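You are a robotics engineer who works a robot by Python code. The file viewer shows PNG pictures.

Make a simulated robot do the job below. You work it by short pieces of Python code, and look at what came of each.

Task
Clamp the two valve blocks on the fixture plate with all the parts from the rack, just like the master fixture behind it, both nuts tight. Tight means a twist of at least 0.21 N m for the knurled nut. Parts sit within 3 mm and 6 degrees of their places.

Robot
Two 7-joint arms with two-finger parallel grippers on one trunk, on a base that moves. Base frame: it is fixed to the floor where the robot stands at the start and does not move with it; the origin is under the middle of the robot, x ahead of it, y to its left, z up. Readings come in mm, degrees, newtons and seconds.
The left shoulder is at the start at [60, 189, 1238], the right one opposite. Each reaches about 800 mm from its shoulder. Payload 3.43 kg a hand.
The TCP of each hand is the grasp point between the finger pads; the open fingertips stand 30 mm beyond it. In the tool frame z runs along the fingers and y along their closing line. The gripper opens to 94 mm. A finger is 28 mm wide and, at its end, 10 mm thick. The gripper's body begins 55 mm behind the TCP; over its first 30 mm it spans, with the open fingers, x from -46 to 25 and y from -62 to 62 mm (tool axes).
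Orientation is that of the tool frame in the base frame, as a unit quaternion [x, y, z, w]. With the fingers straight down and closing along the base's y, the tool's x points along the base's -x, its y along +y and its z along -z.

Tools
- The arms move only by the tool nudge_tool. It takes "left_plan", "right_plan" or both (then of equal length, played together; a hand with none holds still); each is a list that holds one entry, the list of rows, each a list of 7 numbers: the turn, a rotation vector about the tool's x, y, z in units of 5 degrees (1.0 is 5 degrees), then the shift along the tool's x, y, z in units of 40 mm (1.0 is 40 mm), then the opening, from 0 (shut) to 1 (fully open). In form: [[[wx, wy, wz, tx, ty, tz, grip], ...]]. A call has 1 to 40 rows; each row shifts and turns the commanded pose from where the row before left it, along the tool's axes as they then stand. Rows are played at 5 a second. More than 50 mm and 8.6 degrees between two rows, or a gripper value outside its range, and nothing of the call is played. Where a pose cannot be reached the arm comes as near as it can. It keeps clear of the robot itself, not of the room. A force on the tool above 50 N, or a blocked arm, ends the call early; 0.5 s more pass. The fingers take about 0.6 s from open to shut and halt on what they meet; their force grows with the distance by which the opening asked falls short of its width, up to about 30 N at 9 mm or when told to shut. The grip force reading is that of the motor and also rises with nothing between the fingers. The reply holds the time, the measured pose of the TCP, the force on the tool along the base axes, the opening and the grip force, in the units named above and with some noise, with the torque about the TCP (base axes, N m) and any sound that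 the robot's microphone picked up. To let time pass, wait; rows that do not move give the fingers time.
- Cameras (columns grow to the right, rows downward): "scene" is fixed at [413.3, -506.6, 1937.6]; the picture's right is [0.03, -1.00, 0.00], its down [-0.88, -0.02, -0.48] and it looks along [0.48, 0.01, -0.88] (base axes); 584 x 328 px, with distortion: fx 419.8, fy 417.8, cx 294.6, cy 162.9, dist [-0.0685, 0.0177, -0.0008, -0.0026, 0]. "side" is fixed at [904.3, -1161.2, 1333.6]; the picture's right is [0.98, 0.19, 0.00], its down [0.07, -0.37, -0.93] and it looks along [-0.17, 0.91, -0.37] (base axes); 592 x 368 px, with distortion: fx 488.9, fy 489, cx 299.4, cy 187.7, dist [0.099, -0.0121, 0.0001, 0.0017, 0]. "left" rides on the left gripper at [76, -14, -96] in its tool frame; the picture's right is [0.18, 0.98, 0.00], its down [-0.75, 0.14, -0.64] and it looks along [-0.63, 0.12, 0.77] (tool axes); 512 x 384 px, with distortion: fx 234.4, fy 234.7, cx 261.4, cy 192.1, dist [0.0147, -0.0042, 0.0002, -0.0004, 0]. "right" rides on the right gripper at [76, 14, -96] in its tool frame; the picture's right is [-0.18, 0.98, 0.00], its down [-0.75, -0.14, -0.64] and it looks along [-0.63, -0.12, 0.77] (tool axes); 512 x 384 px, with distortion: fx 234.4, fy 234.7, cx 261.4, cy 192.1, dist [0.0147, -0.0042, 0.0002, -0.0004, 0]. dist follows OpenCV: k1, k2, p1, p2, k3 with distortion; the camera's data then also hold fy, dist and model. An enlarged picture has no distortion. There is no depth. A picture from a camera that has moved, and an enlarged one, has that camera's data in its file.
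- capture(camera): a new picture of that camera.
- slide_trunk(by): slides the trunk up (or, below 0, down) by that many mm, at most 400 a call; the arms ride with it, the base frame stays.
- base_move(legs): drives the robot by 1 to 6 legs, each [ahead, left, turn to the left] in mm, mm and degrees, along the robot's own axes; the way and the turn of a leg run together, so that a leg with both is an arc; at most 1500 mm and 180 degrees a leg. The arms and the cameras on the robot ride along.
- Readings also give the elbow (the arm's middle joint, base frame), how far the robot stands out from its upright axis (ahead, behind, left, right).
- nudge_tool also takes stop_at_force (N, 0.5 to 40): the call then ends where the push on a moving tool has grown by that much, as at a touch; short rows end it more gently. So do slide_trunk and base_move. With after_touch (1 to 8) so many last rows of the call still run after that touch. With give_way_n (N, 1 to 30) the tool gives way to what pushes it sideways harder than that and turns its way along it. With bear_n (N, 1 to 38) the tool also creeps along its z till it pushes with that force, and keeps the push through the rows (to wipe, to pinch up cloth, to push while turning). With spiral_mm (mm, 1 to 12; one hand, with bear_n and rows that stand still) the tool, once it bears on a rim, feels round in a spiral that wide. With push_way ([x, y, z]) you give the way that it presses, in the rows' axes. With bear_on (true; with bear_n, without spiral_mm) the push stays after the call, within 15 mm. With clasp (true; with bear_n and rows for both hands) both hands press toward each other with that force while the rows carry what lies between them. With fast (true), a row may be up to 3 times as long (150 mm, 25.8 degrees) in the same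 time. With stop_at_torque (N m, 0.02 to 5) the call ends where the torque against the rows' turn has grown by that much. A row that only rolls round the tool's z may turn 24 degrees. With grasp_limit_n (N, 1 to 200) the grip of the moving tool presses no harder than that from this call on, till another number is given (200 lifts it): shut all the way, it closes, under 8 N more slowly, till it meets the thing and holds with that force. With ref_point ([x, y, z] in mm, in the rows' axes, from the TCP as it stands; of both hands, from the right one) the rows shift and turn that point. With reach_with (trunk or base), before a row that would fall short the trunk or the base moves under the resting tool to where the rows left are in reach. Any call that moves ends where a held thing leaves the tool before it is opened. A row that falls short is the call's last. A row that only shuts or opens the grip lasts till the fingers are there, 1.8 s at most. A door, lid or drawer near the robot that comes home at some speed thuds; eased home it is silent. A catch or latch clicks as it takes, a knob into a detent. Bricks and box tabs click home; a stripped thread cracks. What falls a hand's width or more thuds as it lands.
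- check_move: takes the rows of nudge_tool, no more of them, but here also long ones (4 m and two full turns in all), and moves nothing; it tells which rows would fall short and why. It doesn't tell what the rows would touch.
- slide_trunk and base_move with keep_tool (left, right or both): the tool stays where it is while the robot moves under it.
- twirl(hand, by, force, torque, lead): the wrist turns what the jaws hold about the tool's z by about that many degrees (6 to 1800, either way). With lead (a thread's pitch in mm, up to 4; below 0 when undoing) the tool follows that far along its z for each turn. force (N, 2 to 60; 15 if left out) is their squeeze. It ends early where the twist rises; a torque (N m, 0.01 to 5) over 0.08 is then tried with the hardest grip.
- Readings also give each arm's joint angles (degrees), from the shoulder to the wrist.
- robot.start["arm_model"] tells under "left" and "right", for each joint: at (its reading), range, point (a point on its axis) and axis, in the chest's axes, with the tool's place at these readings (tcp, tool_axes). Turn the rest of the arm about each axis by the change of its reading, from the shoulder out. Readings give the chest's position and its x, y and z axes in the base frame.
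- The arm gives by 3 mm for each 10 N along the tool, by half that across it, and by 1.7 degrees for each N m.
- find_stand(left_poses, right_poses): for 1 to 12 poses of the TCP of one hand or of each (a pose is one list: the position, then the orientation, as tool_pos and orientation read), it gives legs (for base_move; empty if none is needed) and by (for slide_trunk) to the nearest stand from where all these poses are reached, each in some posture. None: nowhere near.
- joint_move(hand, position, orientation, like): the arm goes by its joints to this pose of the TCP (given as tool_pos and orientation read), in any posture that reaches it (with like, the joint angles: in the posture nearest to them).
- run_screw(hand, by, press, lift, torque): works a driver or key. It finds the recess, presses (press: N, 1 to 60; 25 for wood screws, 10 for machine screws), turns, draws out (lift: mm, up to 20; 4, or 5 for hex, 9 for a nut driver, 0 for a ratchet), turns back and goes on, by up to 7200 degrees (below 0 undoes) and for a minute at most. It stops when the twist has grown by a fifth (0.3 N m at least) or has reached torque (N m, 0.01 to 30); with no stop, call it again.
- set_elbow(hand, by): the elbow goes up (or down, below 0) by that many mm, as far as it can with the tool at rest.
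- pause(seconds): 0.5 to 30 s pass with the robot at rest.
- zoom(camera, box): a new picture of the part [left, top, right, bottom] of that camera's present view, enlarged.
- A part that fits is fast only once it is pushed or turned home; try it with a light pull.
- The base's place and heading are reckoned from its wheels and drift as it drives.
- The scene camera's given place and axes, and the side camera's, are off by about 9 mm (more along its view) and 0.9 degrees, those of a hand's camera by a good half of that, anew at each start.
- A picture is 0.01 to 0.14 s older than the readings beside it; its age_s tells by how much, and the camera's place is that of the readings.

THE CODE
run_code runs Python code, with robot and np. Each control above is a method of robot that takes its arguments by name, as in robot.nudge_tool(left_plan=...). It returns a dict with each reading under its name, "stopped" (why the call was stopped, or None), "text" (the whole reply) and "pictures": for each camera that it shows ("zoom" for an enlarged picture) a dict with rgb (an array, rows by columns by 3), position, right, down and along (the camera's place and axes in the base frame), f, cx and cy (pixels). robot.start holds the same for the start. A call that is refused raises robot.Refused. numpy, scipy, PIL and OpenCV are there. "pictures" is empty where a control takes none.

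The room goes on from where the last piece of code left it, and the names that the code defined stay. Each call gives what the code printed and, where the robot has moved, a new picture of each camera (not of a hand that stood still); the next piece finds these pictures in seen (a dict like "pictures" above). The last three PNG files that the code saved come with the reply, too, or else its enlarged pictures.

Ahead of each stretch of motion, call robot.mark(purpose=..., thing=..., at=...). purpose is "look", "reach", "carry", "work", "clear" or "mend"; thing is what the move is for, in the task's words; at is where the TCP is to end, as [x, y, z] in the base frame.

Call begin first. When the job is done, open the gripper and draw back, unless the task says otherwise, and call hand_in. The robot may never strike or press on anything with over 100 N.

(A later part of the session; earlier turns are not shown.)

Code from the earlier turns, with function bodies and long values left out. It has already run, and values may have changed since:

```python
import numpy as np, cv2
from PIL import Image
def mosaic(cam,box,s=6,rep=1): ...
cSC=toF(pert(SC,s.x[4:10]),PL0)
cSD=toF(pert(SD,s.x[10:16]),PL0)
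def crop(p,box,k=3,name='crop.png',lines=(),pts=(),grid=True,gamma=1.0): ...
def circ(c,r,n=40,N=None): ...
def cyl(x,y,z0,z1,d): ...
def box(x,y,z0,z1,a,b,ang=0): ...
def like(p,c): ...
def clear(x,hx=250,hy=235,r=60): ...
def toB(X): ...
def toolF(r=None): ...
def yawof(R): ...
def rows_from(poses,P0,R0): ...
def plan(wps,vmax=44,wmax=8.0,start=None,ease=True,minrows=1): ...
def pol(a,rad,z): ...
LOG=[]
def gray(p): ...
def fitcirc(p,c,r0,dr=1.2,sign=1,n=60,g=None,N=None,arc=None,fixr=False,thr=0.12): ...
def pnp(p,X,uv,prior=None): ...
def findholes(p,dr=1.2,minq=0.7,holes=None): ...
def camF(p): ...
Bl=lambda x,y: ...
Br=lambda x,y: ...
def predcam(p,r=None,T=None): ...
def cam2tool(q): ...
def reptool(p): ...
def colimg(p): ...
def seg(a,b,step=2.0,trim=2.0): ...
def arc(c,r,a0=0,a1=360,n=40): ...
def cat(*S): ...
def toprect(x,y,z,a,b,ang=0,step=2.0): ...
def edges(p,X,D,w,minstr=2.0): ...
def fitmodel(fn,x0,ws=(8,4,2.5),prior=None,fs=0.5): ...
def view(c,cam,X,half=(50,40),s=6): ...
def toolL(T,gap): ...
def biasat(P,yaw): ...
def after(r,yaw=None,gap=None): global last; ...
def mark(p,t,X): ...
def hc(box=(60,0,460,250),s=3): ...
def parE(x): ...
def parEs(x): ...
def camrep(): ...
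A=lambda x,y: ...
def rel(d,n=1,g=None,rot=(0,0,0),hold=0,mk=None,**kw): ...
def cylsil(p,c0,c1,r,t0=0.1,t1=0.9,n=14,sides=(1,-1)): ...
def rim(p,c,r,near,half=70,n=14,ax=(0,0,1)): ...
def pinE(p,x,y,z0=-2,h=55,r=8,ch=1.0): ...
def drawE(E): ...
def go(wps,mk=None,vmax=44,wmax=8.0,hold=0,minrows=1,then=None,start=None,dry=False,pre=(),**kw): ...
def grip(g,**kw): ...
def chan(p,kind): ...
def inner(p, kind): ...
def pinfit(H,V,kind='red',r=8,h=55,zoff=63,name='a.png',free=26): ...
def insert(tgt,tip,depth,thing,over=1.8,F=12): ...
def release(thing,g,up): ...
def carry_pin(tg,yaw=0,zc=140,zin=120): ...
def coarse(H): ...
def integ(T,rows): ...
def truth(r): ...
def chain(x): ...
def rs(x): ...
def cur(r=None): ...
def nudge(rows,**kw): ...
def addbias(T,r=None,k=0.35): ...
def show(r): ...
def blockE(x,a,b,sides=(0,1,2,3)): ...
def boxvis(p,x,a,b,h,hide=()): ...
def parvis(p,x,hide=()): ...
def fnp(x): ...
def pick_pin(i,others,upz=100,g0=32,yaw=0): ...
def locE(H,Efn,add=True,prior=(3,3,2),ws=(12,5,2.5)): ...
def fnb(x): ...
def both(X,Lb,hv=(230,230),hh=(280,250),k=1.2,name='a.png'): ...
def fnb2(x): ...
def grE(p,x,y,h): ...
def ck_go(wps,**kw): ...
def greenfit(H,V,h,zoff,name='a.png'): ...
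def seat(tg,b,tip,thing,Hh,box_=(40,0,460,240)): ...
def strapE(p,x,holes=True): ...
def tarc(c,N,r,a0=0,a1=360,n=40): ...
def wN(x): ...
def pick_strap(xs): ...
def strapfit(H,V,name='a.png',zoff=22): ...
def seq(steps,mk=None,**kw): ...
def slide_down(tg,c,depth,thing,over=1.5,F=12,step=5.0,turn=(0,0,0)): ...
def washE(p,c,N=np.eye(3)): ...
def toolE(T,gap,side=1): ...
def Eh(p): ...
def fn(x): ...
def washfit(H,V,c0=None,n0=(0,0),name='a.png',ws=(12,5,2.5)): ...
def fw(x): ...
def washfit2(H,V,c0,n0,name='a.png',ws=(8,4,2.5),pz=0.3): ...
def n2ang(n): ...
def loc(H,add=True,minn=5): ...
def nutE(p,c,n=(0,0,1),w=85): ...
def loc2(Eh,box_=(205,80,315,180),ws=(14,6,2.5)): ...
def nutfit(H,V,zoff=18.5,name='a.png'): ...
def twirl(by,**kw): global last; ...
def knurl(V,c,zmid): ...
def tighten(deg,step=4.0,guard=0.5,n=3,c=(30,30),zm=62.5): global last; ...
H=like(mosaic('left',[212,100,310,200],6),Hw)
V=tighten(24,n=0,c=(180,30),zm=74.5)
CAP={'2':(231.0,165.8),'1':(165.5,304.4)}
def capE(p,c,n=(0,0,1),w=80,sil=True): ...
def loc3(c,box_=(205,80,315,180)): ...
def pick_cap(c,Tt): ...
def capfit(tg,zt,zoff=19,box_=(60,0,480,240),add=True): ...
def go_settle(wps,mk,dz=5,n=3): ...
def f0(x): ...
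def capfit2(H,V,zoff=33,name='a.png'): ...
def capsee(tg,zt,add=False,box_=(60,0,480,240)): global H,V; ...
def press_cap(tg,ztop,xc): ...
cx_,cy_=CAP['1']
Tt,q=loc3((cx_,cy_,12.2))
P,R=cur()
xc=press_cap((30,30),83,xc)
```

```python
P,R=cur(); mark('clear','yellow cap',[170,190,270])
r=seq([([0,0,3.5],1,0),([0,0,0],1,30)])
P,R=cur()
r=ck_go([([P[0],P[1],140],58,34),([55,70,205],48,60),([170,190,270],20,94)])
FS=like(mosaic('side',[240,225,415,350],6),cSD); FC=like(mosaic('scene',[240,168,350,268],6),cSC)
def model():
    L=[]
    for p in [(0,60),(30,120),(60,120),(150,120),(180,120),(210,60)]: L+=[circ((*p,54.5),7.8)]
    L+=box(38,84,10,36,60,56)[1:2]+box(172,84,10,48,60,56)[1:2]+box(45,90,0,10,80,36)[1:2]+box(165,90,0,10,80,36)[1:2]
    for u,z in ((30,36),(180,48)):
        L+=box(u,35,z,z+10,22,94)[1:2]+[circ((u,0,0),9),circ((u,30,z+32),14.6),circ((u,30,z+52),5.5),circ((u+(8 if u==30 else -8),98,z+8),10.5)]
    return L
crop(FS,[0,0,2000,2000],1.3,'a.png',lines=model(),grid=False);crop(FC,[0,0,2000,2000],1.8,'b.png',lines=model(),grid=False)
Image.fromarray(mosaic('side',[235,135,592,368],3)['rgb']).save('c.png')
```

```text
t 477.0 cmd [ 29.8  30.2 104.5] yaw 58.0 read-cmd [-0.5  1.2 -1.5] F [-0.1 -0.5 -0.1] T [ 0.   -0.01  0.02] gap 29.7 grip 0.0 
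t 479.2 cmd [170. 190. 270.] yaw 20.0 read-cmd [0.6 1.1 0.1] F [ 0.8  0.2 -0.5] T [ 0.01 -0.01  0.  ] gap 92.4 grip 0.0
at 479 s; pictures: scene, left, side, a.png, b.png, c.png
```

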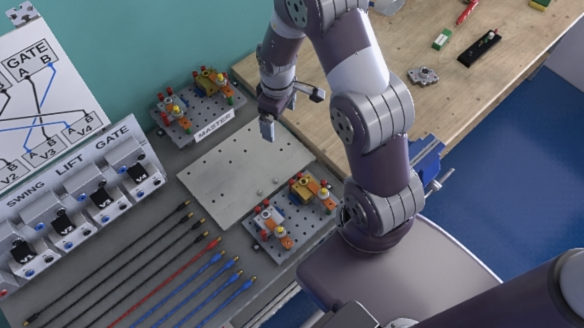

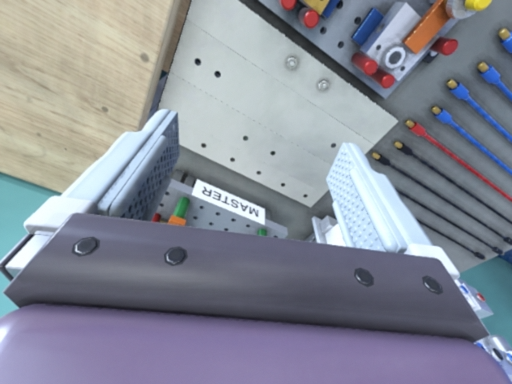

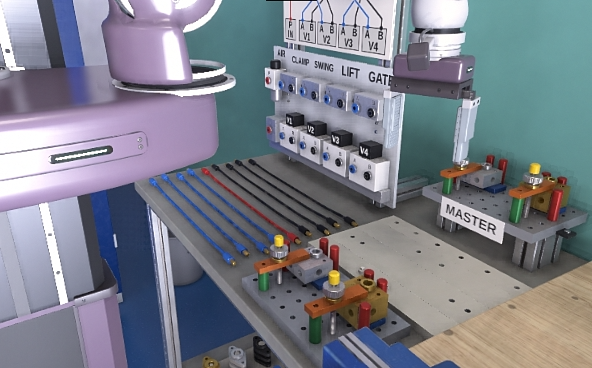

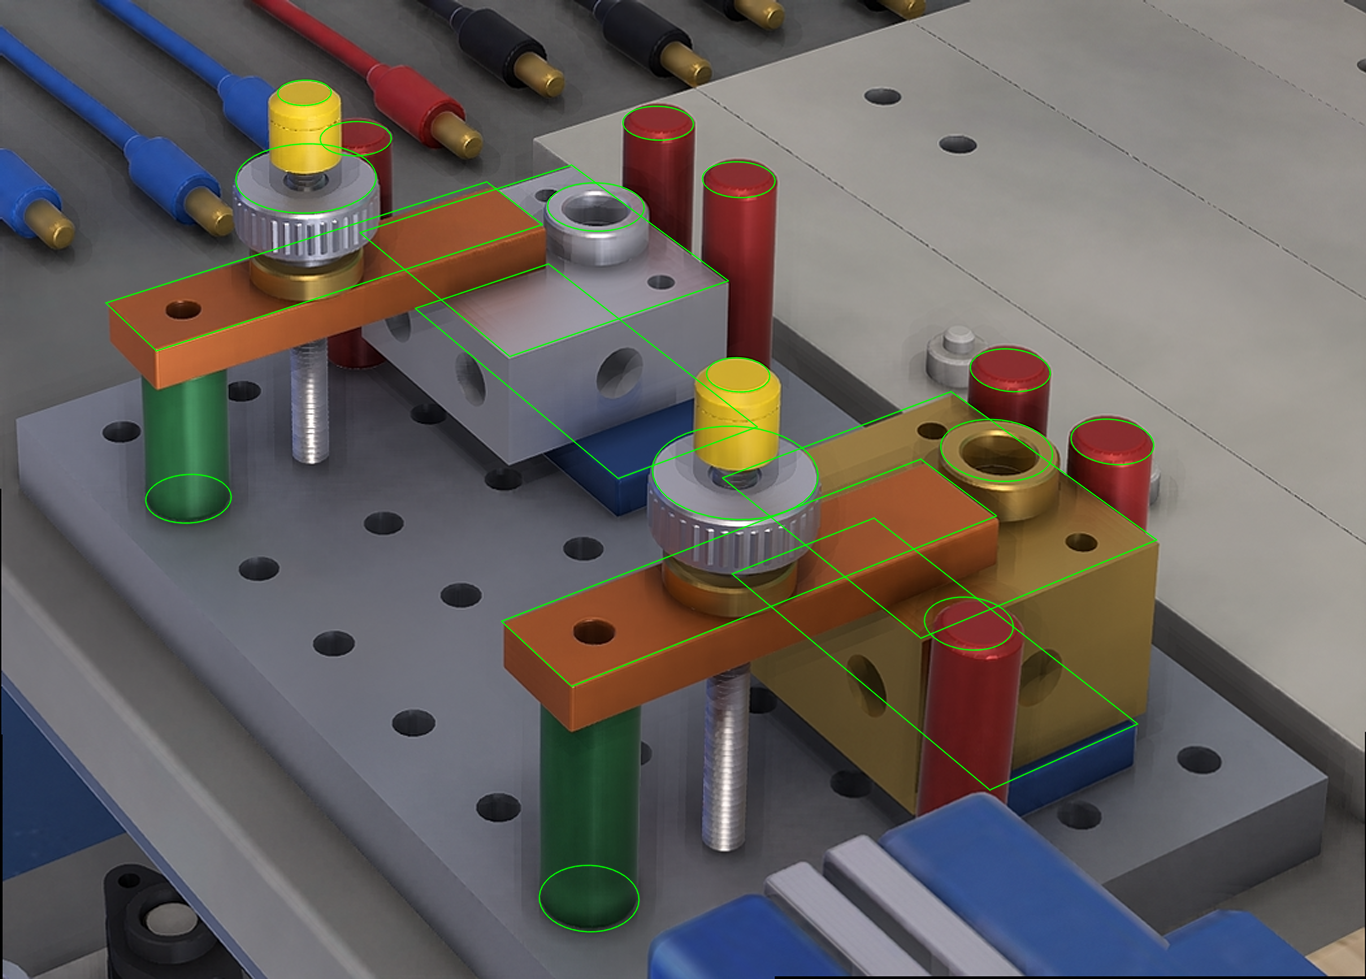

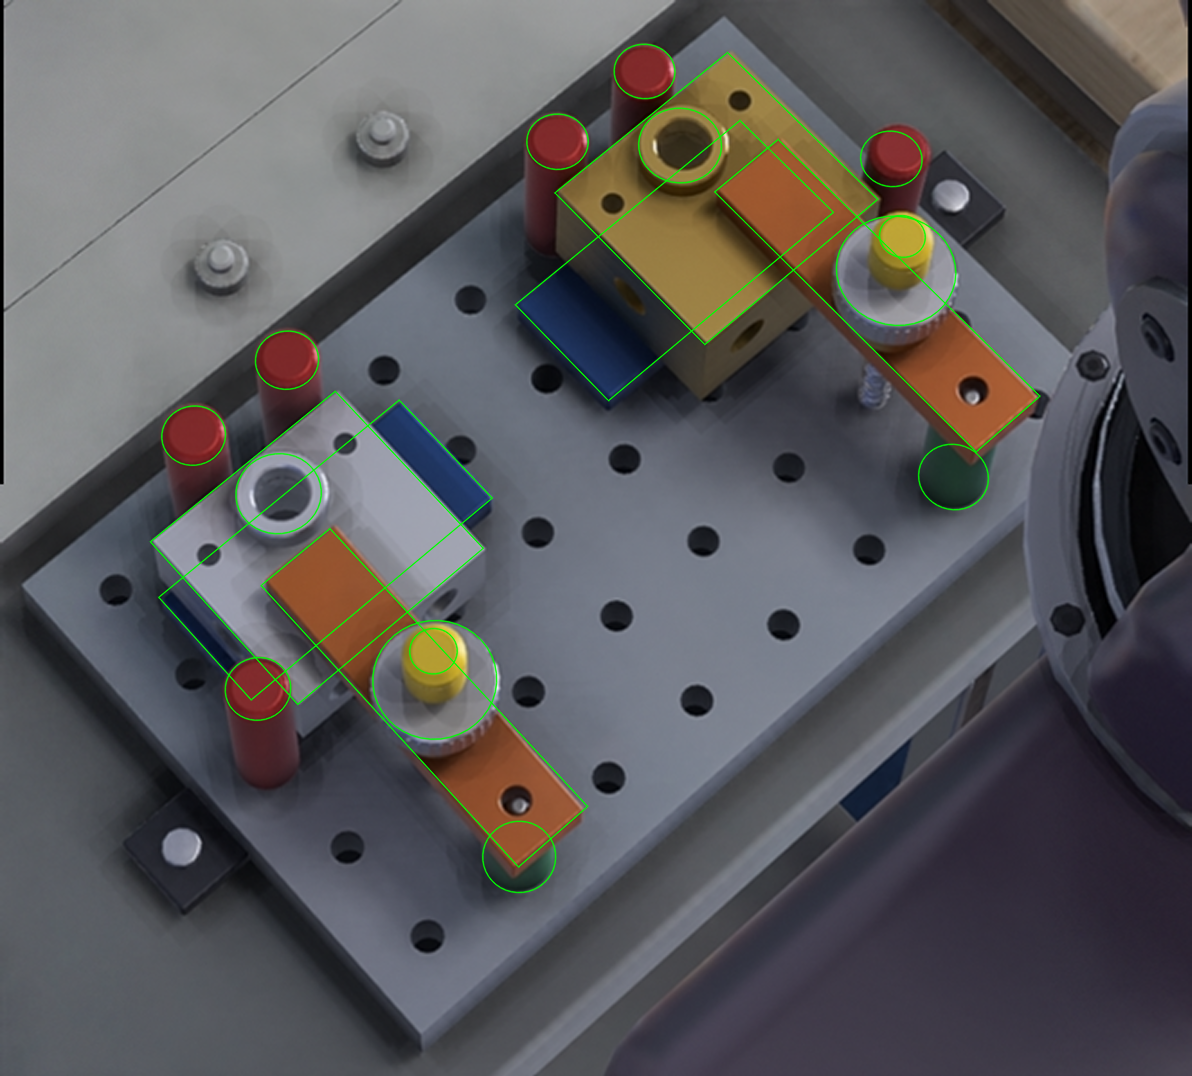

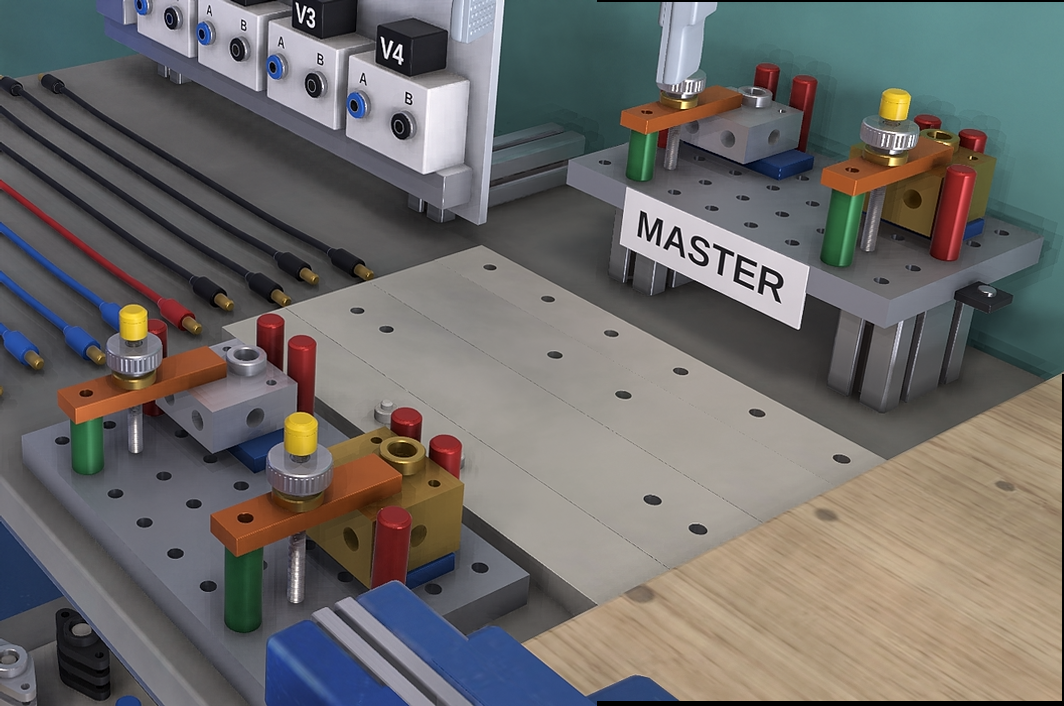

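```python
A1,A2=chan(FS,'red'),chan(FC,'red')
for p0 in [(211.5,60,55),(0,60,55),(30,120,55),(60,120,55),(150,120,55),(180,120,55)]:
    x,q=fitmodel(lambda x:[(a,*rim(a,x-[0,0,0.6],7.65,False,80,20)) for a in (A1,A2)],p0,ws=(6,3,2),prior=np.array([3,3,3.])); print('pin top',x,q)
for c0,h in (((38,84,36,0),26),((172,84,48,0),38)):
    x,q=fitmodel(lambda x:[(a,*blockE(x,60,56)) for a in (FS,FC)],c0,ws=(4,2.5)); print('block',x,q)
for c0 in ((30,30,46,-90),(180,30,58,-90)):
    x,q=fitmodel(lambda x:[(a,*strapE(a,x,False)) for a in (FS,FC)],c0,ws=(4,2.5)); print('strap',x,q)
print([l for t in LOG for l in t.split('\n') if l.startswith('heard')])
crop(FS,[660,420,860,660],3,'a.png',lines=cyl(210,60,0,55,16),grid=False)
```

```text
pin top [212.71  59.85  55.53] 0.85
pin top [-0.38 59.8  55.62] 0.82
pin top [ 30.12 119.85  55.79] 0.8
pin top [ 60.11 120.    55.66] 0.8
pin top [149.69 119.82  55.64] 0.8
pin top [179.58 119.77  55.47] 0.85
block [38.55 83.74 35.86 -0.2 ] 0.75
block [172.86  83.92  47.86  -0.32] 0.75
strap [ 29.94  30.61  45.33 -91.87] 0.73
strap [180.43  30.18  57.6  -90.57] 0.55
['heard: snap', 'heard: snap']
at 479 s; pictures: a.png
```

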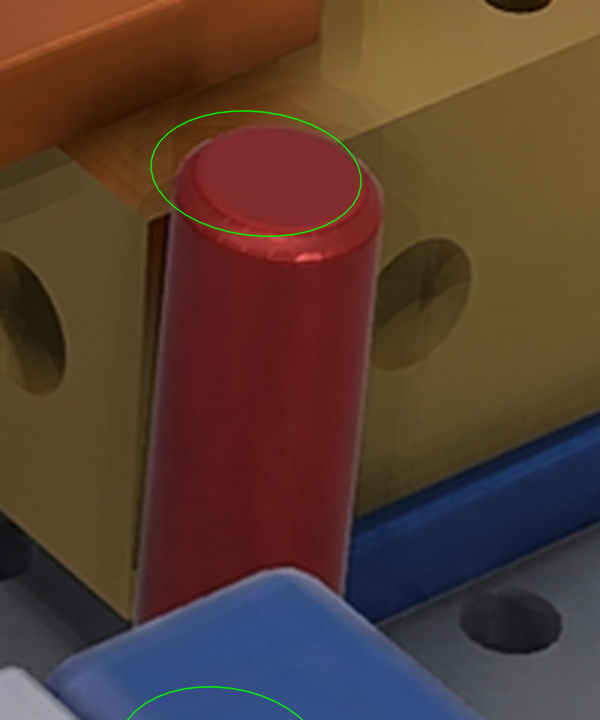

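Request:
hand_in()

```text
Handed in.
```

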